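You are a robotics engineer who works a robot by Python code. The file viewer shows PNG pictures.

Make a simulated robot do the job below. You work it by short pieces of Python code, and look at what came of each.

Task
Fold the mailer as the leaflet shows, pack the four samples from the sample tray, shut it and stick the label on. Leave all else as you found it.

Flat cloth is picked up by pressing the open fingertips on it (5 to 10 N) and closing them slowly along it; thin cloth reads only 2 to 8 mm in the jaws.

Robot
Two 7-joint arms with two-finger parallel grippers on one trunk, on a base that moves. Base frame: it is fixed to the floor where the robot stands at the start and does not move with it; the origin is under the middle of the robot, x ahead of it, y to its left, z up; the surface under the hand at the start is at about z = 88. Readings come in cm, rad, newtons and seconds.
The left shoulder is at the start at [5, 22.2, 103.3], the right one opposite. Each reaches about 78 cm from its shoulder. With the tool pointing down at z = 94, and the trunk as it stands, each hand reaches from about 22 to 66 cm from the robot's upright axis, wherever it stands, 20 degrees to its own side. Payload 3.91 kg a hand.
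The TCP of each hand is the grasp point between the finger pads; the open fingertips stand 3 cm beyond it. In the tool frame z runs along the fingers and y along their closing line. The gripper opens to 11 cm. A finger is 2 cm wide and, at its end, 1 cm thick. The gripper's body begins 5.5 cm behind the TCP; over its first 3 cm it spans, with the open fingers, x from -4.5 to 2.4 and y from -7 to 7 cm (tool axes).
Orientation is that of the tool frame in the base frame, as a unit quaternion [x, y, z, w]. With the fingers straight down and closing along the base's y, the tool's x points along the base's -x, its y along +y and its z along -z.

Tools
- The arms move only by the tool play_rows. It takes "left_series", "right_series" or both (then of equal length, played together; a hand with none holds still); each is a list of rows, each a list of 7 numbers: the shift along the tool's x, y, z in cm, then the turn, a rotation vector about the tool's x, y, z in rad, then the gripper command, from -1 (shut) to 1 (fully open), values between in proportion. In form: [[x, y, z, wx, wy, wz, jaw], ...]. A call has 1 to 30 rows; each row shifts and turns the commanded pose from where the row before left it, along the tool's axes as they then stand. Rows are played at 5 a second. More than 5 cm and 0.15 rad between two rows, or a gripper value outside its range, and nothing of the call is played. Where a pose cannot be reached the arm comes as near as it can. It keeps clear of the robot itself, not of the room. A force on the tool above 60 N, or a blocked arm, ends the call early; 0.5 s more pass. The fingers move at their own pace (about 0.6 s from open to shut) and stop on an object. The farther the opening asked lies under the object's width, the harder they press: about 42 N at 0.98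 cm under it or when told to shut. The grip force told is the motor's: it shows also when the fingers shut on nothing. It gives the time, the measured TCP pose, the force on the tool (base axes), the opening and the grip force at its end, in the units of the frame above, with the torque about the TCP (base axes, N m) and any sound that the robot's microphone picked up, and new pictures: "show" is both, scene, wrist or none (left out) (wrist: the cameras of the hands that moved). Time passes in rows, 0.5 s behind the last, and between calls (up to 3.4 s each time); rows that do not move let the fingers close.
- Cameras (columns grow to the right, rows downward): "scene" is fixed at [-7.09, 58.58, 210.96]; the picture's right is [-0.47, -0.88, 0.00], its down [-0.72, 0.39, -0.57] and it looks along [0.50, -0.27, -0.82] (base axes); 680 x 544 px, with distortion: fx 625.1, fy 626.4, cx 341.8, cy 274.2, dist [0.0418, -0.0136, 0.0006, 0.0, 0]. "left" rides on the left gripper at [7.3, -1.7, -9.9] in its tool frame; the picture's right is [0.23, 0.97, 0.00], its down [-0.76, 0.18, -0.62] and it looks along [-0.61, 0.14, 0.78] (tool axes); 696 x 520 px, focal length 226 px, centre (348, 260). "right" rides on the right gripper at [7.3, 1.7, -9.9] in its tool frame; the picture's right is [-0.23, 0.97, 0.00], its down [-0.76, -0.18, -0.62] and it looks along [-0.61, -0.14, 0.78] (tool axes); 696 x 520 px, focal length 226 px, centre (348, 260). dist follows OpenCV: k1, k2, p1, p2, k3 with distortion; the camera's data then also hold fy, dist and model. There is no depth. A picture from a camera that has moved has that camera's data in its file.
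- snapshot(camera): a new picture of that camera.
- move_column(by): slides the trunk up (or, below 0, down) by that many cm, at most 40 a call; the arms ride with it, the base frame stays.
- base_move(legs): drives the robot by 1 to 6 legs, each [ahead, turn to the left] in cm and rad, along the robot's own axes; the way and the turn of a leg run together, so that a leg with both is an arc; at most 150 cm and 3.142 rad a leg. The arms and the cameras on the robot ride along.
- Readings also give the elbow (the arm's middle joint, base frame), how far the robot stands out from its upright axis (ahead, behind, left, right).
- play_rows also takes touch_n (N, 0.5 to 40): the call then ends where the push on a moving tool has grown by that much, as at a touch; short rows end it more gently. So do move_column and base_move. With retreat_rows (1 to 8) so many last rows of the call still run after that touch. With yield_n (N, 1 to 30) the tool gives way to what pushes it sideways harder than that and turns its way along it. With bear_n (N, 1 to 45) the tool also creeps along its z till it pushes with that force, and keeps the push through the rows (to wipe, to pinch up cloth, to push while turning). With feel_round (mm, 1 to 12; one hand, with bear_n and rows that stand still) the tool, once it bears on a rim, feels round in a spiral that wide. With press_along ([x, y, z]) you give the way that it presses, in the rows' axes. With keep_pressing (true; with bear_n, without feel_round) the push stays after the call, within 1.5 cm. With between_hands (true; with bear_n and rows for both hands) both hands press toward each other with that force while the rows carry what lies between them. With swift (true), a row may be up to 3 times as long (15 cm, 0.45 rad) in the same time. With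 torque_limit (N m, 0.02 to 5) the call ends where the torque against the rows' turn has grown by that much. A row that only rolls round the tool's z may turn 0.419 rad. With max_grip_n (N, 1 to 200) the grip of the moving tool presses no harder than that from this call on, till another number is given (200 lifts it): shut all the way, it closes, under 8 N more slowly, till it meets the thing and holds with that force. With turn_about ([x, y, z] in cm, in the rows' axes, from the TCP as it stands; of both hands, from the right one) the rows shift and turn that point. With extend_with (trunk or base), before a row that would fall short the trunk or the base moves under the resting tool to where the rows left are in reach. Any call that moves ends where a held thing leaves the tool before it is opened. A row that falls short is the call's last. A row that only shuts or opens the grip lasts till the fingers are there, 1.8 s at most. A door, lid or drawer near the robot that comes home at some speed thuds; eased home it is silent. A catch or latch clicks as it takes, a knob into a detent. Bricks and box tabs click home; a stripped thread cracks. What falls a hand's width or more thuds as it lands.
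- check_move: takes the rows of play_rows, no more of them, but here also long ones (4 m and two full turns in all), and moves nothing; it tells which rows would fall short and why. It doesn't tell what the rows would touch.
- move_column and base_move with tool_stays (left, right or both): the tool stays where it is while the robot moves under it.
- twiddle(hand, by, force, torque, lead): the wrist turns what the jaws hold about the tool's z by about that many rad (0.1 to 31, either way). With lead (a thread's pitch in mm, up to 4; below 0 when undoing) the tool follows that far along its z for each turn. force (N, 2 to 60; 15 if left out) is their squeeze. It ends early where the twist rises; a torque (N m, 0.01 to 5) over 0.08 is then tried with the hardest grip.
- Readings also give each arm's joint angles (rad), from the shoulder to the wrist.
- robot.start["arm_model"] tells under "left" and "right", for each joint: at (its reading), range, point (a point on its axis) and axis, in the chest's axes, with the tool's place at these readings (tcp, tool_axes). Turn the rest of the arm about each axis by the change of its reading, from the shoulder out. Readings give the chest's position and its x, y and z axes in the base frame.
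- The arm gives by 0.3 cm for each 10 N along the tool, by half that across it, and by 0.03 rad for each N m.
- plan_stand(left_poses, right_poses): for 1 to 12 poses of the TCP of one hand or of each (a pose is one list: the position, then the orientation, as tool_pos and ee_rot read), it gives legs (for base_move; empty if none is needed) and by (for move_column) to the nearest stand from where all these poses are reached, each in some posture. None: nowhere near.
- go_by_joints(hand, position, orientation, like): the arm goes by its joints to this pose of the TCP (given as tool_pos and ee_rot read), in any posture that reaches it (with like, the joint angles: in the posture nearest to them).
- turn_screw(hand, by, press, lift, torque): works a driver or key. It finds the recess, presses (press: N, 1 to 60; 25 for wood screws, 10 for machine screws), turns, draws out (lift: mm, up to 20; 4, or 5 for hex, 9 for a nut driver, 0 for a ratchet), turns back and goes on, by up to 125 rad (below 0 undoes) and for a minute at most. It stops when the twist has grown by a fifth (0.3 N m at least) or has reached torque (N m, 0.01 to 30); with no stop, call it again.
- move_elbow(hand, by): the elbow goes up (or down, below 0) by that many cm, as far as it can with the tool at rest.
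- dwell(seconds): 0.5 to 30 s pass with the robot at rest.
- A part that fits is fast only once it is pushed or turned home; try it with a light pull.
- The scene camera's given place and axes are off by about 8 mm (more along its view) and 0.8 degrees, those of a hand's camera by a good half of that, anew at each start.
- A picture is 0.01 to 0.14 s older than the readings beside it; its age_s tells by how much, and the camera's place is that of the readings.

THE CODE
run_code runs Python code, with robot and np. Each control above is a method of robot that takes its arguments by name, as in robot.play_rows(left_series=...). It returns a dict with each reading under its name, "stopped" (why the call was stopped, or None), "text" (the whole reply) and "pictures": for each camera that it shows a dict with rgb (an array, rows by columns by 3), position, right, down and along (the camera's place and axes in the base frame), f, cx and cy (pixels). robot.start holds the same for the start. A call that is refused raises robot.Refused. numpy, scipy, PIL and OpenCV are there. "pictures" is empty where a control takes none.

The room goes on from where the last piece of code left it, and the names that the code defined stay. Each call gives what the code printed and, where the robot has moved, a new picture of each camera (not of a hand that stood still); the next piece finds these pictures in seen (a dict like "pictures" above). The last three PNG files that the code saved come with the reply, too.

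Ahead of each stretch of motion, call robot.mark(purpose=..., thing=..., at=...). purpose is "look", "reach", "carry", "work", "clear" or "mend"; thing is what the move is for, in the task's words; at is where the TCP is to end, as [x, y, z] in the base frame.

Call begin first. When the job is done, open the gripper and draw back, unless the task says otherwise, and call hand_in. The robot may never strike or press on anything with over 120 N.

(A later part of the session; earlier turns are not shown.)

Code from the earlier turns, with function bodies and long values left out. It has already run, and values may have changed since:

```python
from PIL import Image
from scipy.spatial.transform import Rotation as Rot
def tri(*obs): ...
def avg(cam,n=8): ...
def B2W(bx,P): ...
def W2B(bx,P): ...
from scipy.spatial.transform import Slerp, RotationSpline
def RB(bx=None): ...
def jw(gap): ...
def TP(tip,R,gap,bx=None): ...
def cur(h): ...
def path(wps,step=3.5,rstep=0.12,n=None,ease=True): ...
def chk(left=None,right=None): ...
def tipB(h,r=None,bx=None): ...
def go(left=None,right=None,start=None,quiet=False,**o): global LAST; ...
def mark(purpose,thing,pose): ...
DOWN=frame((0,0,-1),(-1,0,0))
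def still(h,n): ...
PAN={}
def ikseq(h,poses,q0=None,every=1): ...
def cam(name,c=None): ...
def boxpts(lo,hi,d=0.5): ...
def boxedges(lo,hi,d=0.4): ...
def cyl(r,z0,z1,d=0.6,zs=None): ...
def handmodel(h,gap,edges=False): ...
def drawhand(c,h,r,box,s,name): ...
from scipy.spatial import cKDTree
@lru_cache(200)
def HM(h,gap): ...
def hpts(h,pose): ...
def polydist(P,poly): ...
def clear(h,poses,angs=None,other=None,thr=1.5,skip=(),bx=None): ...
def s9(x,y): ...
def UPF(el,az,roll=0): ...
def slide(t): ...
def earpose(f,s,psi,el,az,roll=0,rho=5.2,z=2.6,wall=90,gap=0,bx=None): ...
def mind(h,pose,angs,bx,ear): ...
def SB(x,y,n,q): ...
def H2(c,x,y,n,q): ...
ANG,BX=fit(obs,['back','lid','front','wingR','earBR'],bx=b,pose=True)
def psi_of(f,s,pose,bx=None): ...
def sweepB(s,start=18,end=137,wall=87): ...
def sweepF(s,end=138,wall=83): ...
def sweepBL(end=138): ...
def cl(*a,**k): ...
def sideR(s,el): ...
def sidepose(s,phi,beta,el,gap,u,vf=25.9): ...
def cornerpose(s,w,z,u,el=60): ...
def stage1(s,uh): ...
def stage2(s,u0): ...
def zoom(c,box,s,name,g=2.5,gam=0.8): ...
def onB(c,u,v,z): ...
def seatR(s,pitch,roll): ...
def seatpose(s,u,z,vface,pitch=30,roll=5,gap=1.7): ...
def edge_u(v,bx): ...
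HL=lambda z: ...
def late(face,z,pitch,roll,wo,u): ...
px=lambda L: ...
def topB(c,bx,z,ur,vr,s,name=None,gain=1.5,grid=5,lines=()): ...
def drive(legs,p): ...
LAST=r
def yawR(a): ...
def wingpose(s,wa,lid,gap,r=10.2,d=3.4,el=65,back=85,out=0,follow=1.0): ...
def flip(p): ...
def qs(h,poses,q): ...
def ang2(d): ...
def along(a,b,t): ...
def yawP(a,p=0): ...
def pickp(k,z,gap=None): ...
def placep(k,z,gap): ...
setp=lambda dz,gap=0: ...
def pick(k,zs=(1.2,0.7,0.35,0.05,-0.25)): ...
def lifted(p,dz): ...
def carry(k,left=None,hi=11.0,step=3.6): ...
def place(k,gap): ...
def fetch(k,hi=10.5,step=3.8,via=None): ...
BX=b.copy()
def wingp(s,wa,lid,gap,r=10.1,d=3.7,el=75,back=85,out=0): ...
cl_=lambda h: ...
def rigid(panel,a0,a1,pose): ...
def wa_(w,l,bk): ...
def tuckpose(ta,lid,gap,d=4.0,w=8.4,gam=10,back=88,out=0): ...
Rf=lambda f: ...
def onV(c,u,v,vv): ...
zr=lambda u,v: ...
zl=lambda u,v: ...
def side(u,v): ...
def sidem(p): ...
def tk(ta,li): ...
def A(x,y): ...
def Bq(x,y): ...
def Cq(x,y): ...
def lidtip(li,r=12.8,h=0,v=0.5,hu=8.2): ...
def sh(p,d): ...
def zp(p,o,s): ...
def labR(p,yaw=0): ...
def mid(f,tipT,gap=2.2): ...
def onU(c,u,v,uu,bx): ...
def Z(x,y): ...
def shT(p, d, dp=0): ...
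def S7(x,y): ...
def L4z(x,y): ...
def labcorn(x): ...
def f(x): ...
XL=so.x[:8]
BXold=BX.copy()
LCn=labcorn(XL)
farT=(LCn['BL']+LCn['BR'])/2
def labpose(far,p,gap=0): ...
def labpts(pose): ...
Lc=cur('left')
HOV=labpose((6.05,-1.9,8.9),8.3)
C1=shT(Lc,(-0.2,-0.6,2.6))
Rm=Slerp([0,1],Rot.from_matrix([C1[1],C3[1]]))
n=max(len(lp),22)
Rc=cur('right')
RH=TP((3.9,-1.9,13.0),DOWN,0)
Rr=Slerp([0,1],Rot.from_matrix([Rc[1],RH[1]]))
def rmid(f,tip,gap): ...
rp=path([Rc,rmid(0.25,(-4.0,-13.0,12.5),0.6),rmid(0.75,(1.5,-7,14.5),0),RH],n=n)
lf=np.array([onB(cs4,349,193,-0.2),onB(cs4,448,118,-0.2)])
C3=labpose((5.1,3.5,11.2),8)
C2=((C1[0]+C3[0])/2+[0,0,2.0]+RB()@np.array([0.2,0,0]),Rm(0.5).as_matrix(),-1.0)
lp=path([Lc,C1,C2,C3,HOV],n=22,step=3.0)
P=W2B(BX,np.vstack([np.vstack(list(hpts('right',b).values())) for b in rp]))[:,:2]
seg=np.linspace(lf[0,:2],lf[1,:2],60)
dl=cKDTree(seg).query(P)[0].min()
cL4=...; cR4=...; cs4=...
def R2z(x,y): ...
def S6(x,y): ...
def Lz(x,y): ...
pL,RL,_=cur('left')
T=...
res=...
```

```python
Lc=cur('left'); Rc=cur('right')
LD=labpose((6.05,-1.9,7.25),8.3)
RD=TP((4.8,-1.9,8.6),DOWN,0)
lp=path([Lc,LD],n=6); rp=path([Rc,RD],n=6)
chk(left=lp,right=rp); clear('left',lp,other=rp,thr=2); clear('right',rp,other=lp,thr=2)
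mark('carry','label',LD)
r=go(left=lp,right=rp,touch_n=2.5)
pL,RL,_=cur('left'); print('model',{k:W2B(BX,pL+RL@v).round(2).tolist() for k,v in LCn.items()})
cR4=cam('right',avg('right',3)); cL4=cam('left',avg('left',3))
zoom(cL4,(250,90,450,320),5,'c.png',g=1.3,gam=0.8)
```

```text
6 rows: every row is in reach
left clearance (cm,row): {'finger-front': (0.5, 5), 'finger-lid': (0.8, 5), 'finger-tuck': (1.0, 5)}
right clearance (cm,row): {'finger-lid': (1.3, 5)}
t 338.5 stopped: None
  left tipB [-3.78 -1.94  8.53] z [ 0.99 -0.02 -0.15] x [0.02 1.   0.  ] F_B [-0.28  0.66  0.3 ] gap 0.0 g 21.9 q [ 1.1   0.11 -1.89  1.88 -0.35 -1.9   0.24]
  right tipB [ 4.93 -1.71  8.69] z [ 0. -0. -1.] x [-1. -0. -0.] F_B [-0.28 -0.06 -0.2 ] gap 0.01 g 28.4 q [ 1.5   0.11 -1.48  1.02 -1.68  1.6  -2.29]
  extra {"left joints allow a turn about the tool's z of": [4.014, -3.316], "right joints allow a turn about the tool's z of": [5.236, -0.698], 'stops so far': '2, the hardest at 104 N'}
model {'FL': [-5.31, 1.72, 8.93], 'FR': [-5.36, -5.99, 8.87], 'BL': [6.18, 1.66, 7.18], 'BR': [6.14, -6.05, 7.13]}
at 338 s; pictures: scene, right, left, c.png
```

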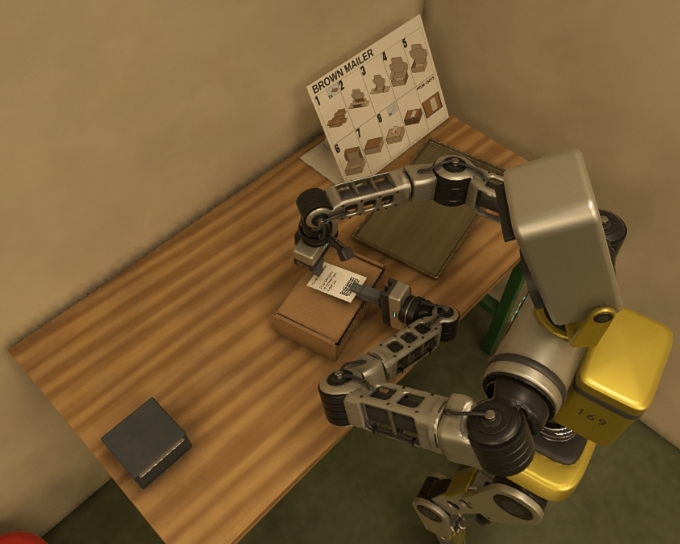

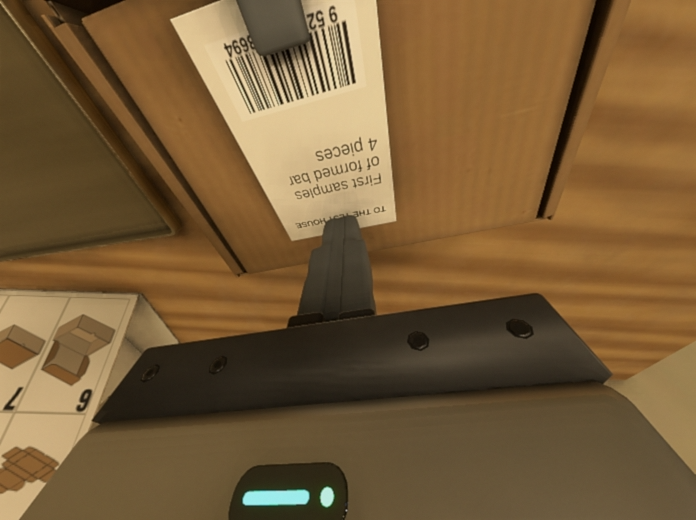

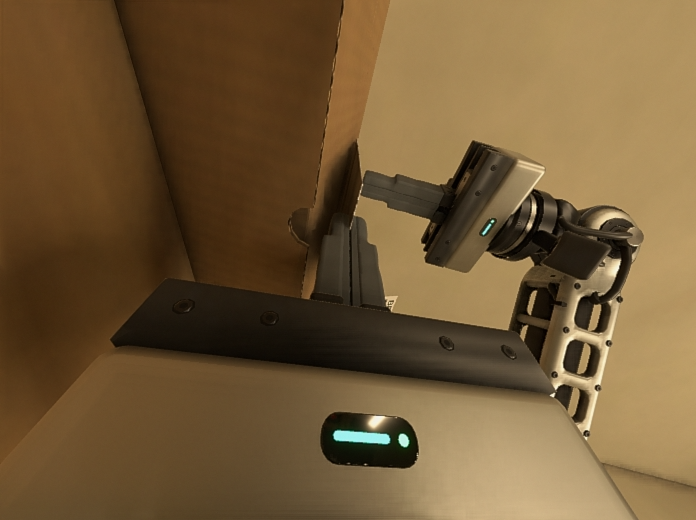

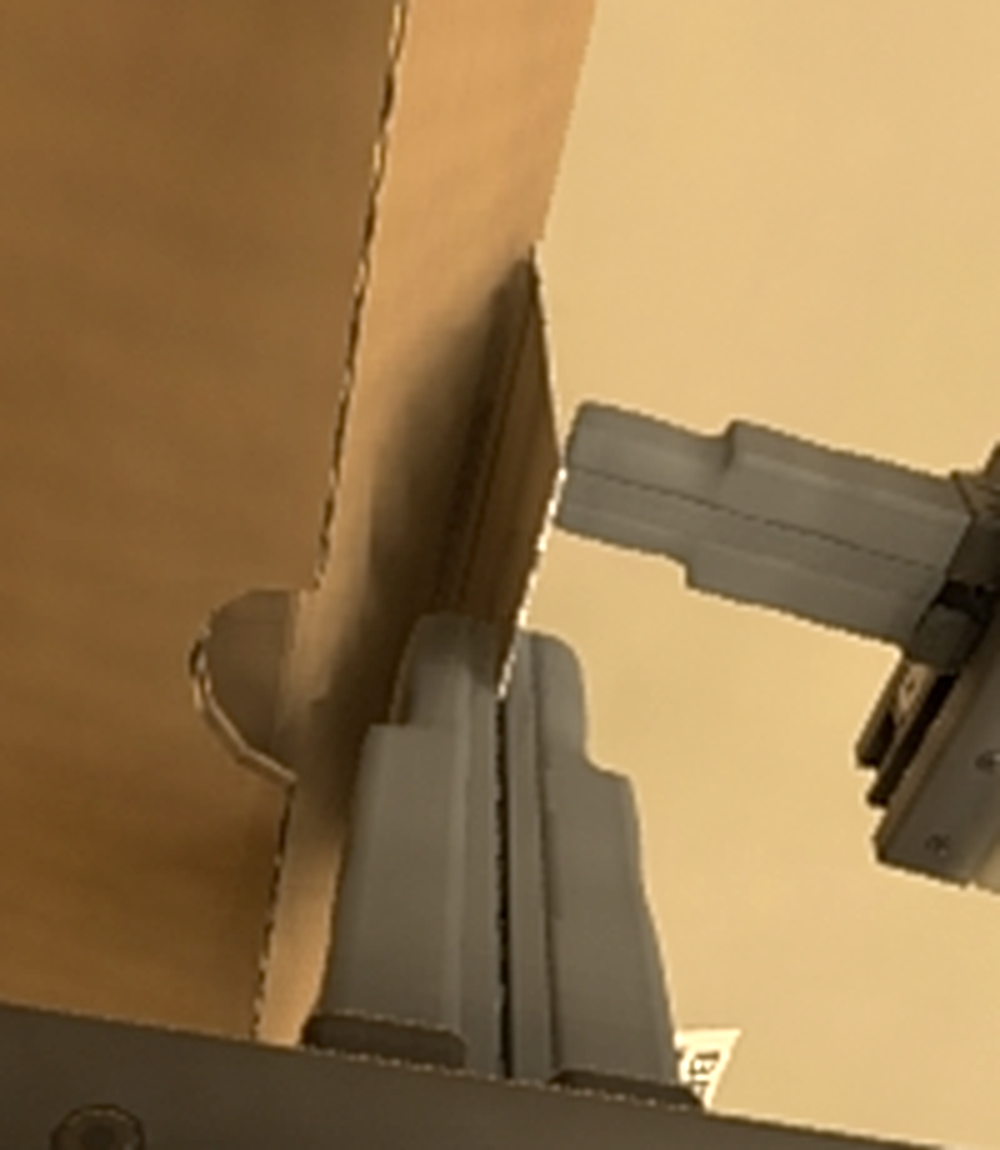

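```python
mark('work','label',TP((4.9,-1.8,7.5),DOWN,0))
r=go(right=still('right',8),bear_n=4,keep_pressing=True)
print(r['text'][:600])
cL4=cam('left',avg('left',3))
zoom(cL4,(250,90,450,320),5,'c.png',g=1.3,gam=0.8)
```

```text
t 340.6 stopped: None
  right tipB [ 4.83 -1.76  7.45] z [ 0. -0. -1.] x [-1. -0. -0.] F_B [-0.14 -0.39  2.4 ] gap 0.01 g 28.6 q [ 1.48  0.11 -1.49  1.02 -1.69  1.58 -2.29]
  extra {'left_mean force': [0.1, 0.21, 0.15], 'right_mean force': [-0.1, 0.03, 0.48], 'right_still pressing with': 4, "right joints allow a turn about the tool's z of": [5.236, -0.698], 'stops so far': '2, the hardest at 104 N'}
time_s: 340.6
left_tool_pos: [55.25, 17.82, 97.42]
left_ee_rot: [0.366, 0.662, 0.573, 0.316]
left_contact_force: [0.2, 0.5, 0.2]
left_mean force: [0.1, 0.21, 0.15]
left_ft_torque: [-0.05, -0.03, -0.02]
left_finger_gap: 0.0
left_gripper_force: 21.9
left_joint angles: [1.1, 0.112, -1.892, 1.881, -0.353, -1.897, 0.237]
left_elbow: [32.27, 34.74, 106.28]
right_tool_pos: [64.85, 24.28, 98.89]
right_ee_rot: [-0.287, 0.958, -0.001, 0.001]
right_contact_force: [0.1, -0.4, 2.4]
right_mean force: [-0.1, 0.03, 0.48]
right_still pressing with: 4
right_ft_torque: [-0.02, -0.02, -0.02]
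right_finger_gap: 0.0
at 341 s; pictures: scene, right, c.png
```

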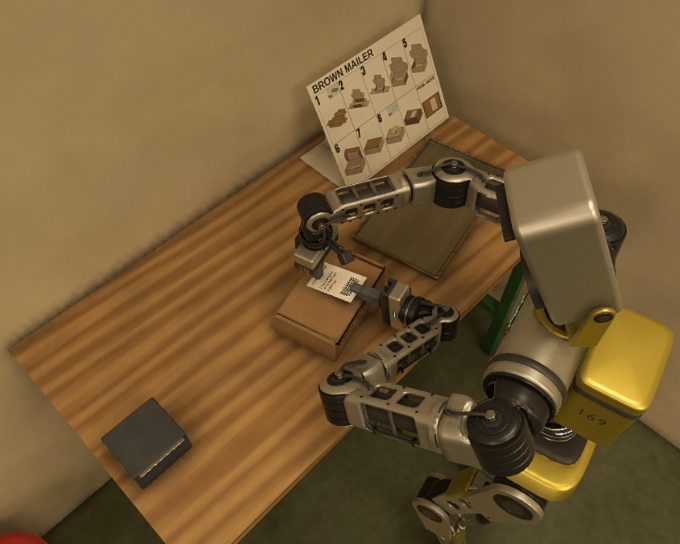

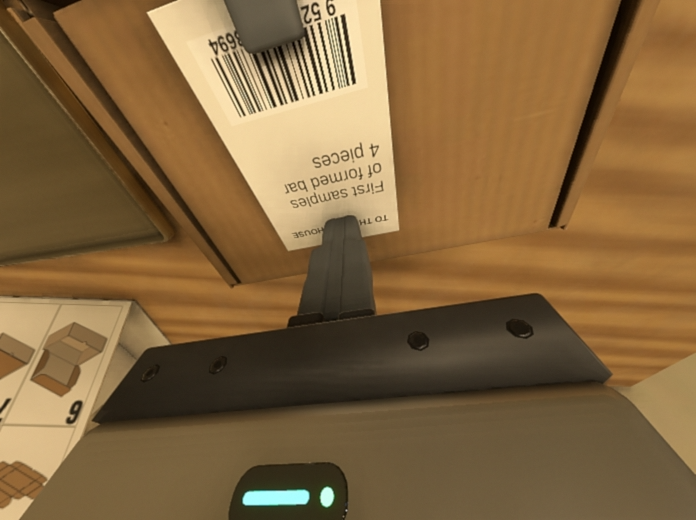

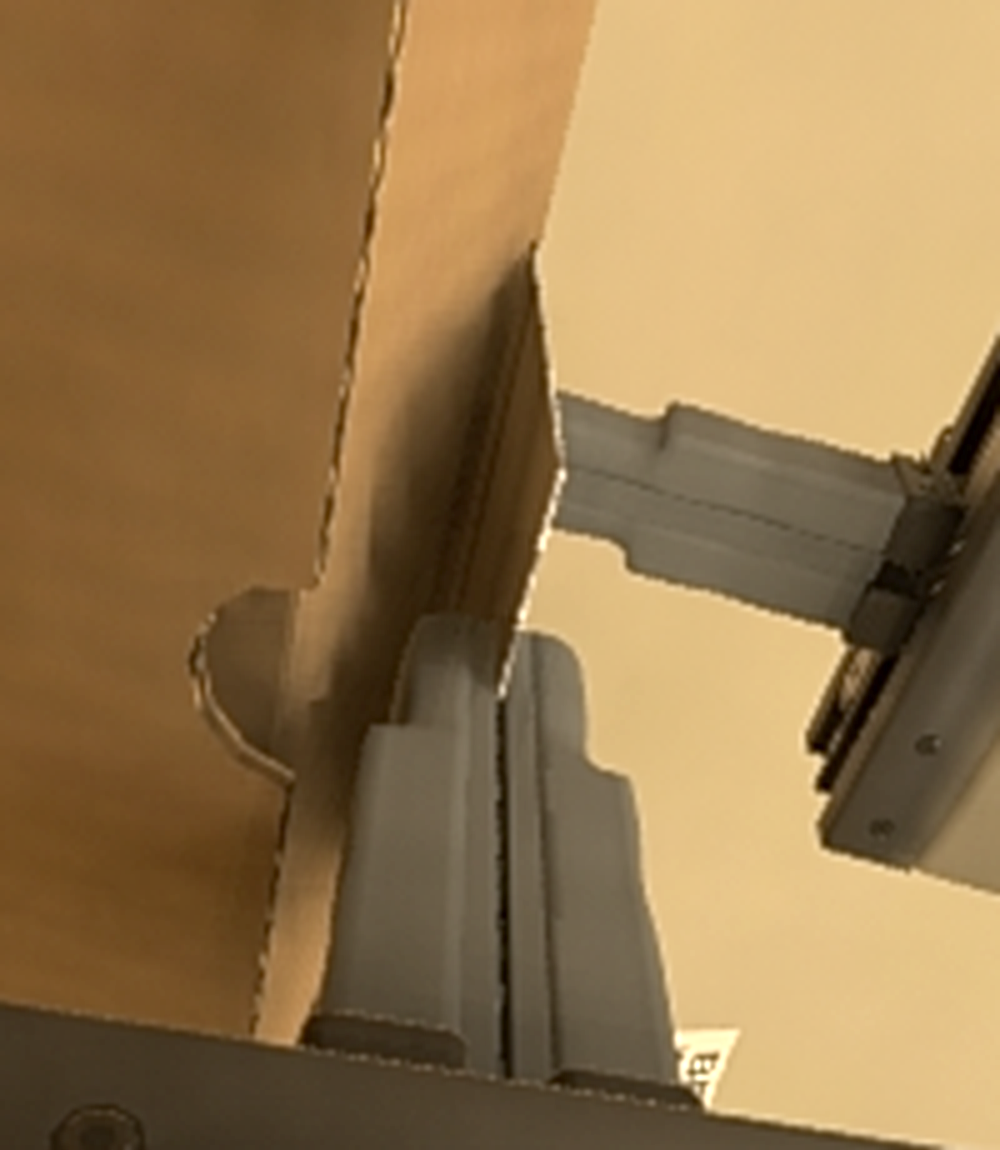

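```python
Lc=cur('left'); z=Lc[1][:,2]
def wd(d,up,gap): return (Lc[0]-d*z+[0,0,up],Lc[1],jw(gap))
lp=[wd(0,0.1,0.7),wd(0.3,0.15,0.7),wd(0.9,0.15,0.7),wd(1.6,0.15,0.7),wd(2.5,0.2,0.7),wd(3.8,0.3,0.7),wd(5.0,0.45,0.7),wd(5.6,0.5,0.7)]
chk(left=lp); clear('left',lp,thr=1.5)
mark('clear','label',lp[-1])
r=go(left=lp,touch_n=5)
print(np.round(tipB('right'),2),LAST['right_contact_force'])
cs4=cam('scene',avg('scene',4)); cR4=cam('right',avg('right',3)); cL4=cam('left',avg('left',3))
zoom(cL4,(250,60,450,320),4,'c.png',g=1.3,gam=0.8)
zoom(cR4,(100,0,600,330),2,'b.png',g=1.0,gam=1.0)
```

```text
8 rows: every row is in reach
left clearance (cm,row): {'finger-front': (0.4, 1), 'finger-lid': (0.5, 0), 'finger-tuck': (0.7, 0)}
t 344.2 stopped: None
  left tipB [-9.46 -1.93  9.64] z [ 0.99 -0.02 -0.14] x [0.02 1.   0.  ] F_B [ 0.02  0.58 -0.6 ] gap 0.78 g 0.1 q [ 0.91  0.1  -1.81  2.01 -0.57 -2.01  0.03]
  extra {'right_still pressing with': 4, "left joints allow a turn about the tool's z of": [2.967, -3.316], 'stops so far': '2, the hardest at 104 N'}
[ 4.83 -1.71  7.09] [-1.0, -0.7, 4.0]
at 344 s; pictures: scene, right, left, c.png, b.png
```

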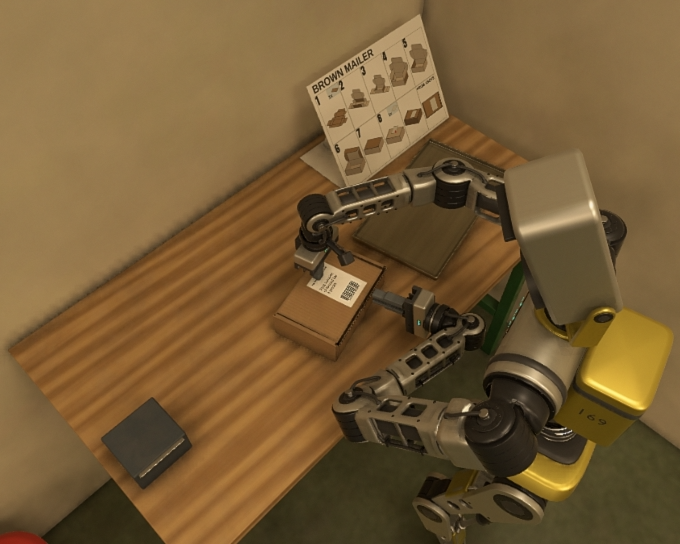

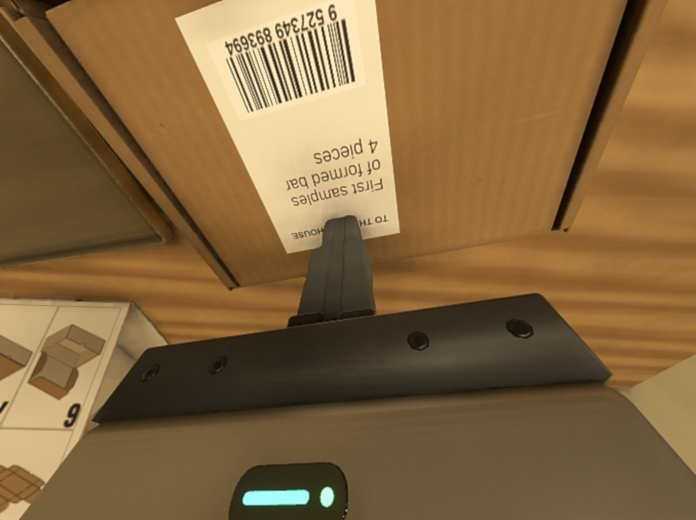

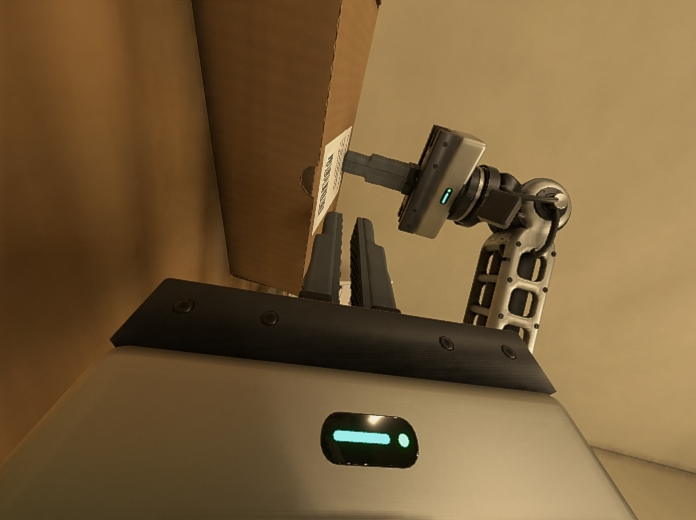

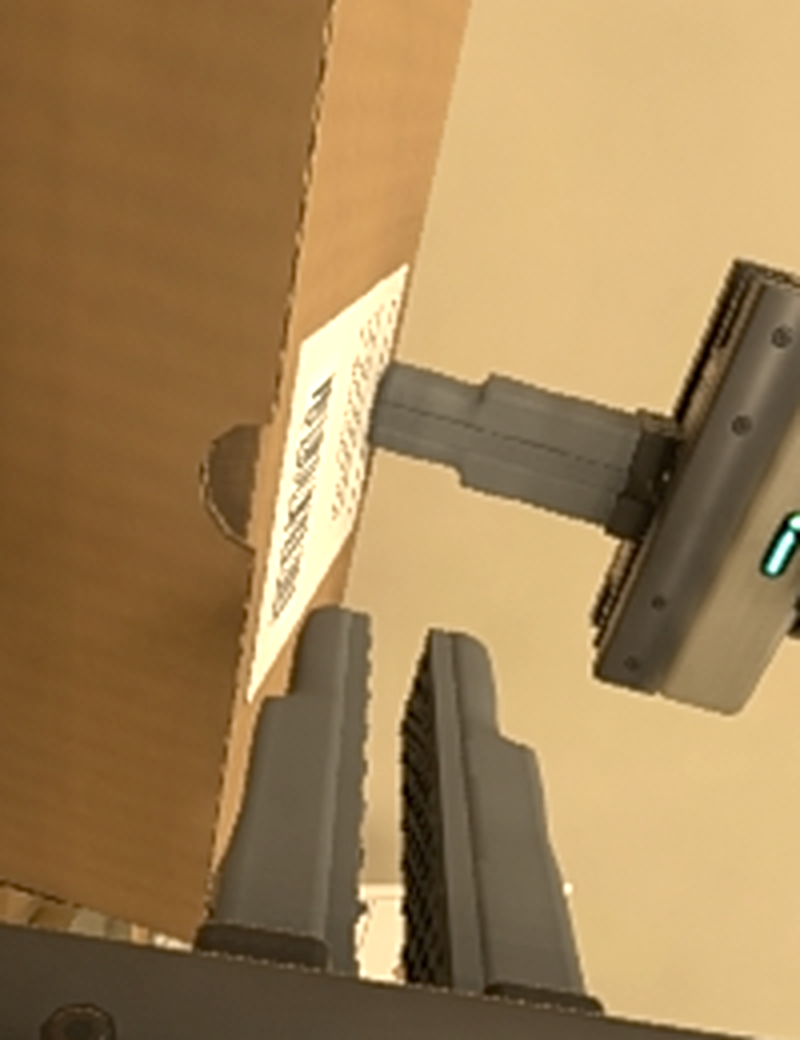

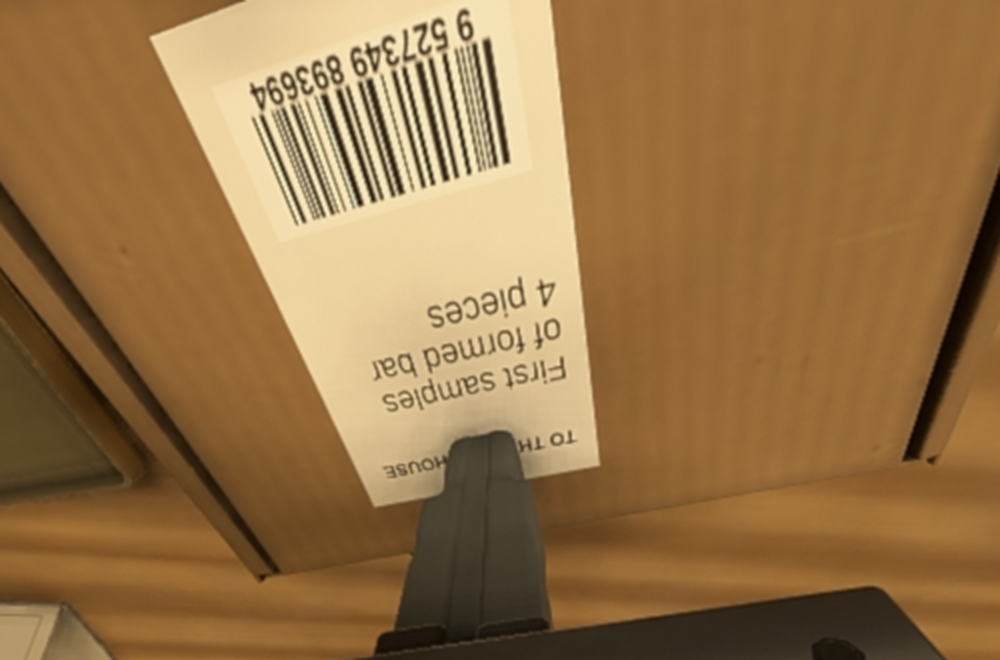

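```python
cB=cR4; csB=cs4; tB=tipB('right')
mark('work','label',TP((3.0,-1.8,7.0),DOWN,0))
r=go(right=still('right',5),bear_n=10,keep_pressing=True)
Rc=cur('right')
rp=[Rc,Rc]+[sh(Rc,(-d,0,-0.04*d)) for d in(0.3,0.8,1.4,2.0)]
r=go(right=rp,bear_n=4,keep_pressing=True)
cs4=cam('scene',avg('scene',4)); cR4=cam('right',avg('right',3))
ln=[np.array([(6.05,1.95),(6.05,-5.75),(-5.55,-5.75),(-5.55,1.95),(6.05,1.95)])]
a=topB(cB,BX,7.05,(-9,10),(-13,13),26,gain=1.0,lines=ln); b=topB(cR4,BX,7.05,(-9,10),(-13,13),26,gain=1.0,lines=ln)
c_a=topB(csB,BX,7.05,(-9,10),(-13,13),26,gain=1.2,lines=ln); c_b=topB(cs4,BX,7.05,(-9,10),(-13,13),26,gain=1.2,lines=ln)
Image.fromarray(np.vstack([np.hstack([a,b]),np.hstack([c_a,c_b])])).save('a.png')
```

```text
t 345.5 stopped: None
  right tipB [ 4.83 -1.71  7.06] z [ 0.01 -0.   -1.  ] x [-1.   -0.   -0.01] F_B [-1.03  0.07 10.8 ] gap 0.01 g 28.8 q [ 1.47  0.11 -1.5   1.02 -1.69  1.57 -2.29]
  extra {'left_mean force': [-0.19, 0.04, -0.01], 'right_mean force': [-0.32, -1.33, 8.78], 'right_still pressing with': 10, "right joints allow a turn about the tool's z of": [5.411, -0.698], 'stops so far': '2, the hardest at 104 N'}
t 347.1 stopped: None
  right tipB [ 3.04 -1.78  7.04] z [ 0.01 -0.   -1.  ] x [-1.   -0.   -0.01] F_B [ 2.73 -0.95  5.5 ] gap 0.01 g 28.8 q [ 1.47  0.17 -1.5   1.16 -1.7   1.58 -2.2 ]
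  extra {'right_still pressing with': 4, "right joints allow a turn about the tool's z of": [5.236, -0.698], 'stops so far': '2, the hardest at 104 N'}
at 347 s; pictures: scene, right, a.png
```

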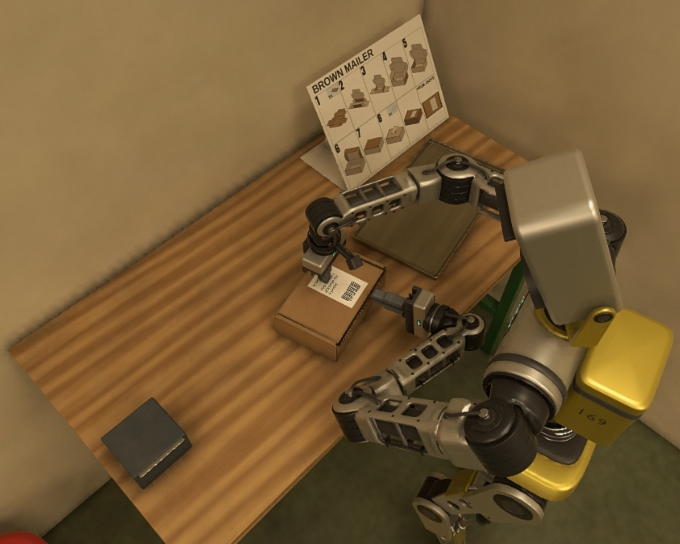

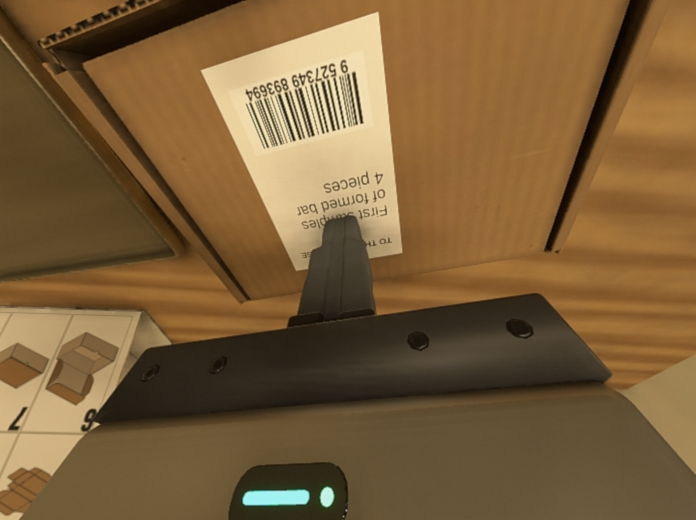

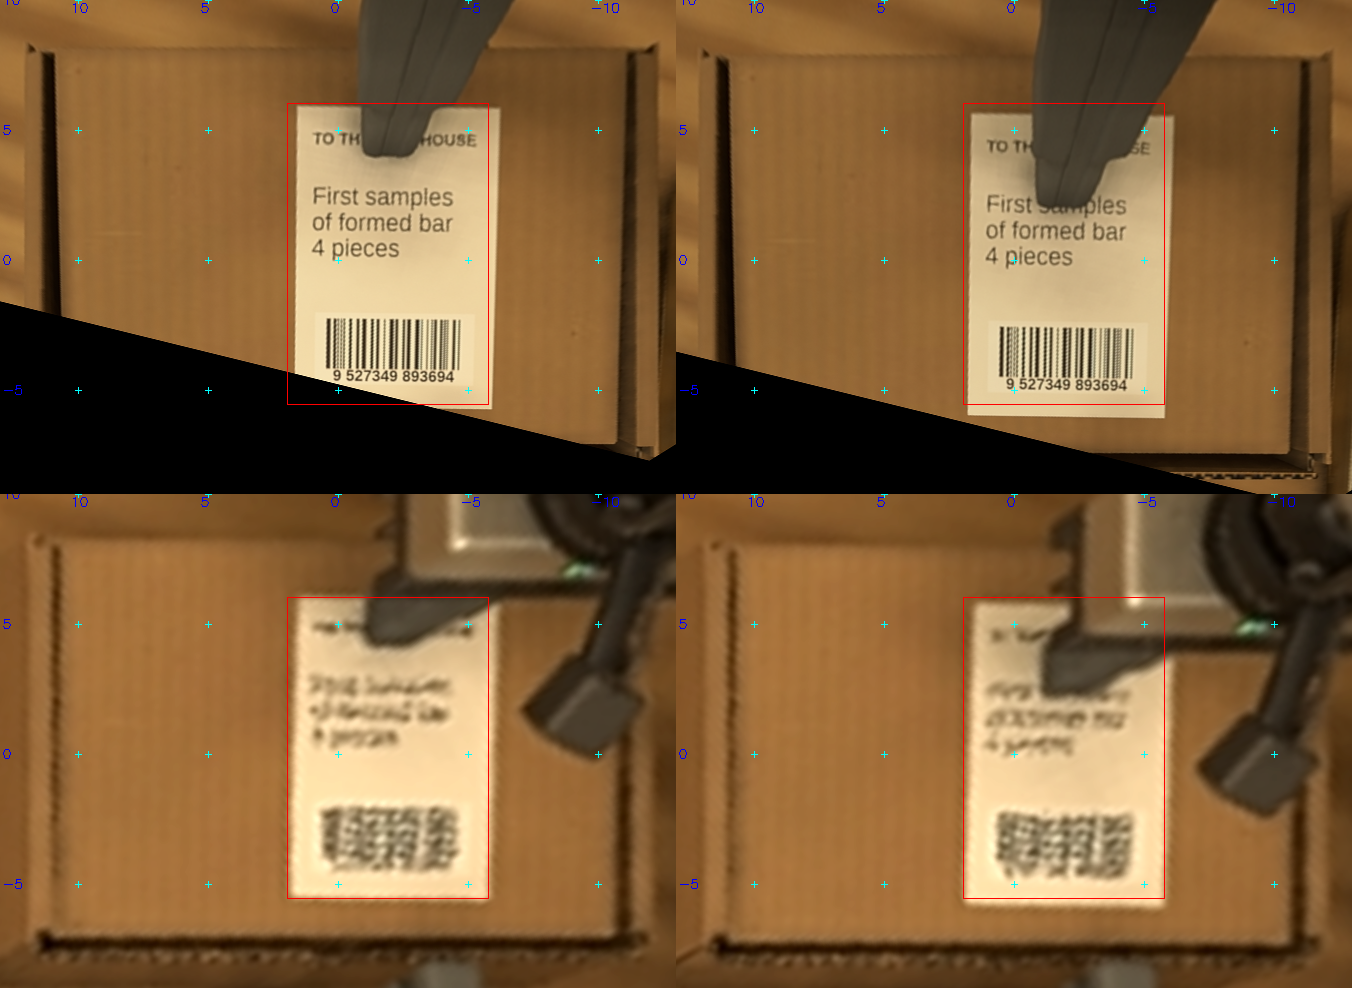

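```python
Rc=cur('right'); t0=tipB('right')
def wp(u,gap,v=-2.15): 
    p=sh(Rc,(u-t0[0],v-t0[1],0.04*(u-t0[0]))); return (p[0],p[1],jw(gap))
rp=[wp(2.6,0,-1.85),wp(1.7,0,-2.0)]+[wp(u,0) for u in(0.6,-0.5,-1.6,-2.7,-3.7,-4.4,-4.65)]
rp+=[wp(-4.65,2.4),wp(-4.65,4.8),wp(-4.65,4.8)]
rp+=[wp(u,4.8) for u in(-4.3,-3.4,-2.3,-1.2,-0.1,1.0,2.1,3.2,4.1,4.55,4.55)]
chk(right=rp); clear('right',rp,thr=3,skip=[('finger',n) for n in PAN])
mark('work','label',rp[-1])
r=go(right=rp,bear_n=7)
cs4=cam('scene',avg('scene',4)); cR4=cam('right',avg('right',3))
b=topB(cR4,BX,7.05,(-9,10),(-13,13),26,gain=1.0,lines=ln); c_b=topB(cs4,BX,7.05,(-9,10),(-13,13),26,gain=1.2,lines=ln)
Image.fromarray(np.hstack([b,c_b])).save('a.png')
```

```text
23 rows: every row is in reach
right clearance (cm,row): {}
t 352.4 stopped: None
  right tipB [ 4.04 -2.15  6.97] z [ 0. -0. -1.] x [-1. -0. -0.] F_B [-3.27 -0.25  7.8 ] gap 4.81 g 0.1 q [ 1.47  0.14 -1.5   1.07 -1.68  1.58 -2.27]
  extra {"right joints allow a turn about the tool's z of": [5.236, -0.698], 'stops so far': '2, the hardest at 104 N'}
at 352 s; pictures: scene, right, a.png
```

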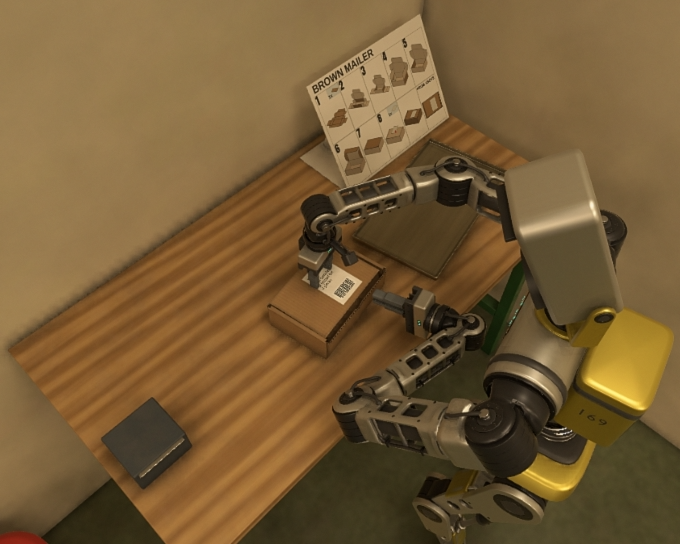

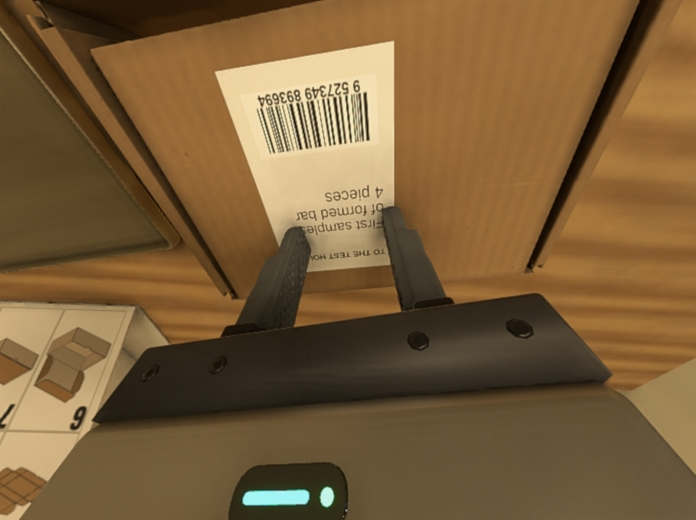

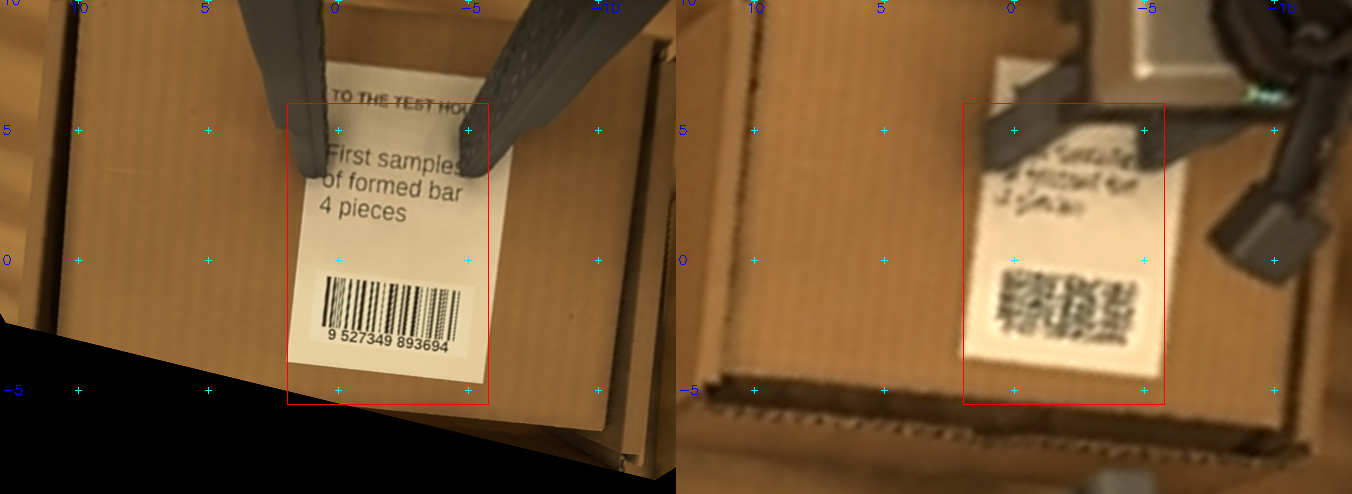

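```python
cs4=cam('scene',avg('scene',8)); cL4=cam('left',avg('left',3))
zoom(cs4,(255,220,415,380),7,'a.png',g=1.4,gam=0.9)
zoom(cL4,(150,0,500,320),3,'b.png',g=1.6,gam=0.8)
zoom(cR4,(0,0,300,320),4,'c.png',g=1.6,gam=0.8)
```

```text
at 352 s; pictures: a.png, b.png, c.png
```

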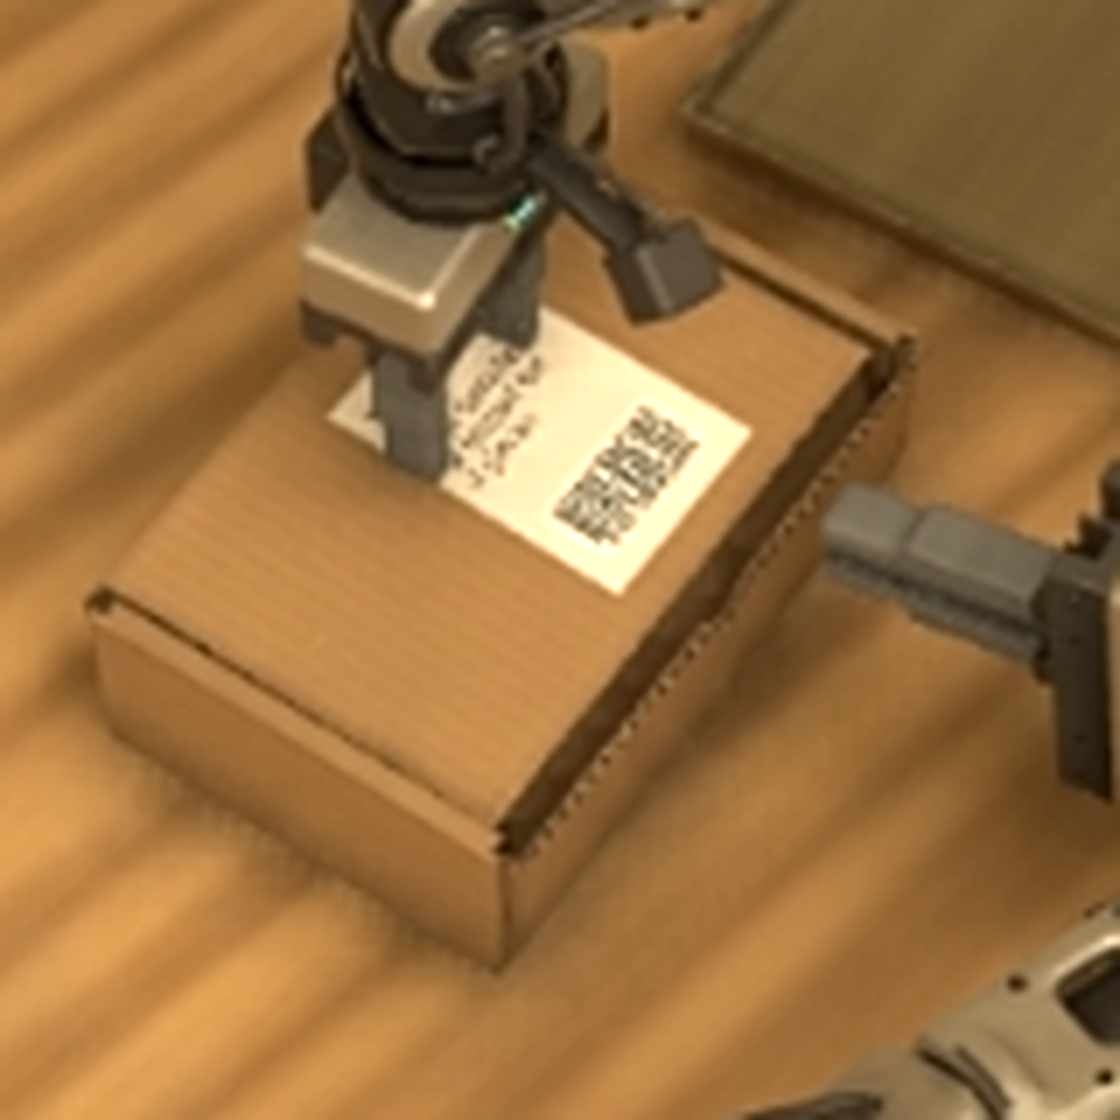

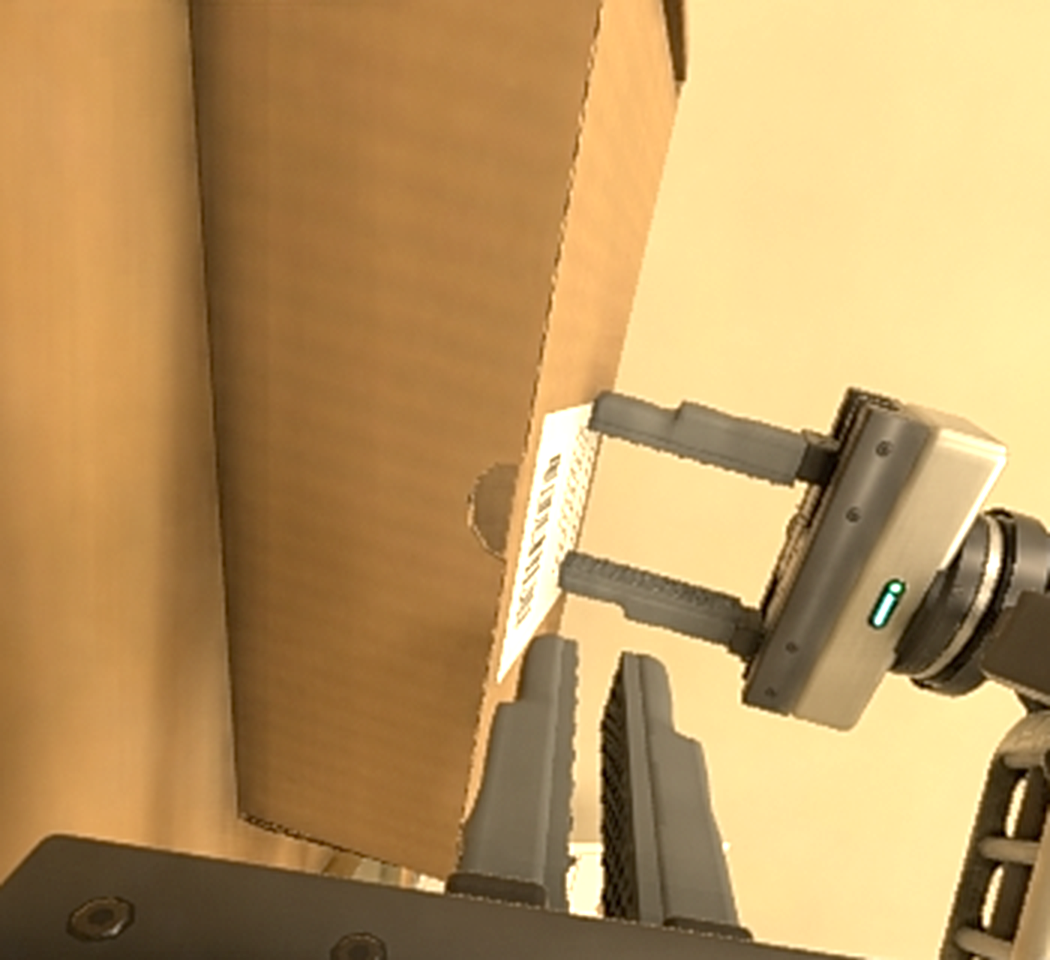

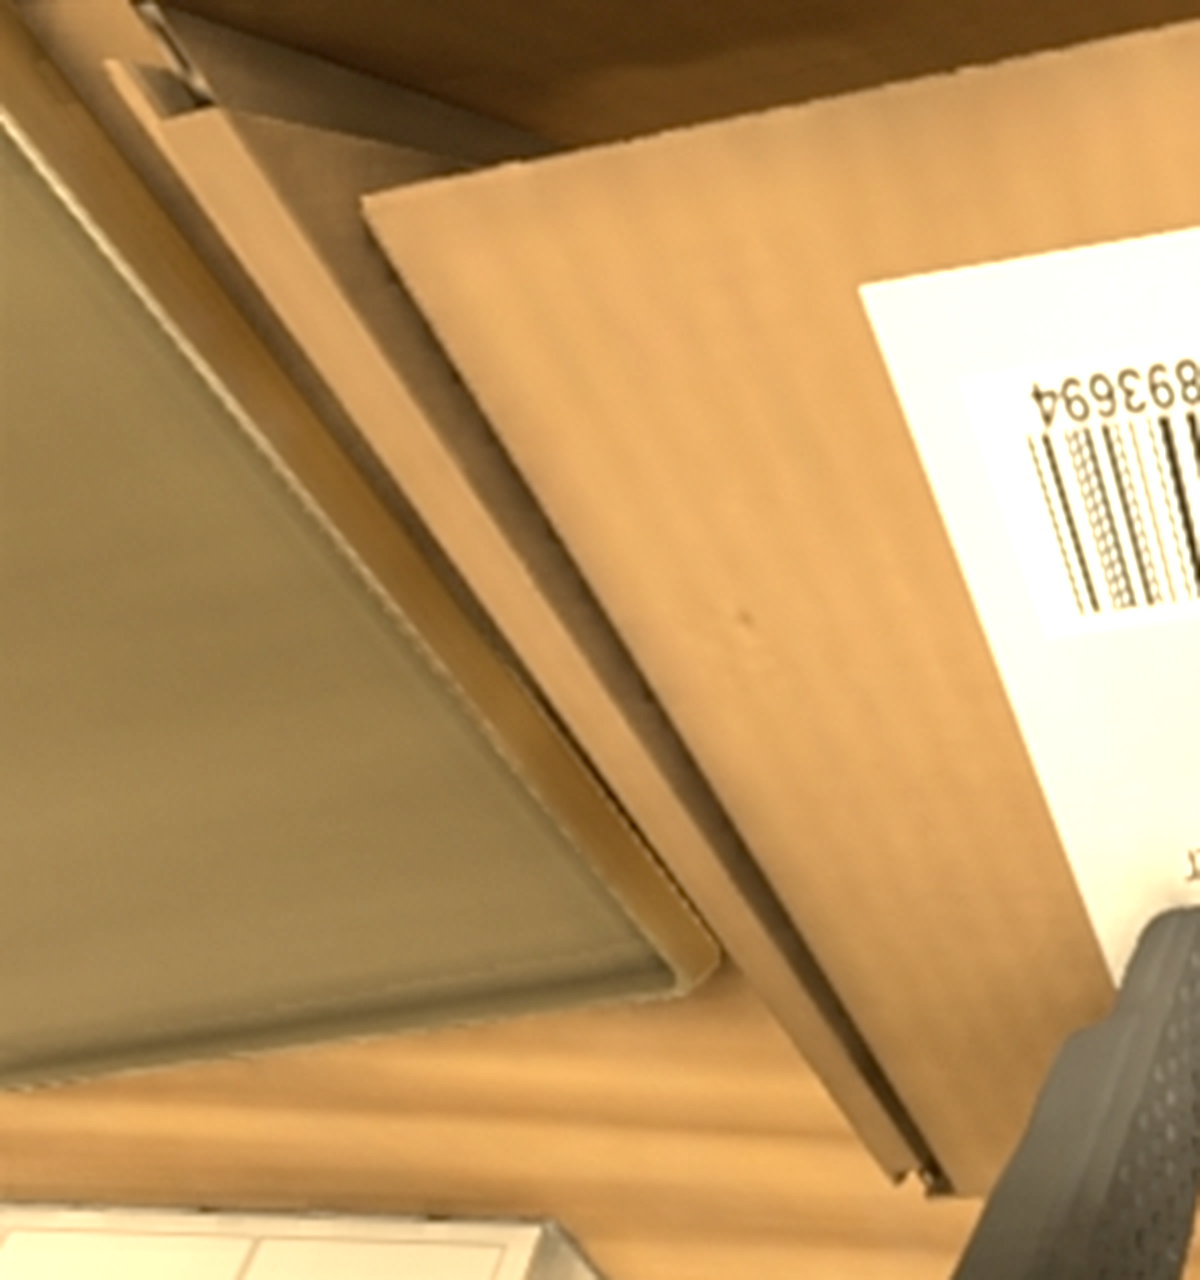

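```python
Rc=cur('right'); dirn=np.array([-np.cos(np.radians(-6)),-np.sin(np.radians(-6)),-0.04])
rp=[sh(Rc,dirn*d) for d in(0.3,0.75,1.2,1.5)]
mark('mend','mailer lid',rp[-1])
r=go(right=rp,bear_n=6.5)
cs4=cam('scene',avg('scene',6)); cR4=cam('right',avg('right',3))
zoom(cs4,(255,220,415,380),7,'a.png',g=1.4,gam=0.9)
zoom(cR4,(0,0,300,320),4,'c.png',g=1.6,gam=0.8)
```

```text
t 353.7 stopped: None
  right tipB [ 3.03 -1.95  6.98] z [ 0.01 -0.   -1.  ] x [-1.   -0.   -0.01] F_B [ 4.42 -0.74  5.7 ] gap 4.81 g 0.2 q [ 1.47  0.17 -1.5   1.17 -1.7   1.57 -2.2 ]
  extra {"right joints allow a turn about the tool's z of": [5.236, -0.698], 'stops so far': '2, the hardest at 104 N'}
at 354 s; pictures: scene, right, a.png, c.png
```

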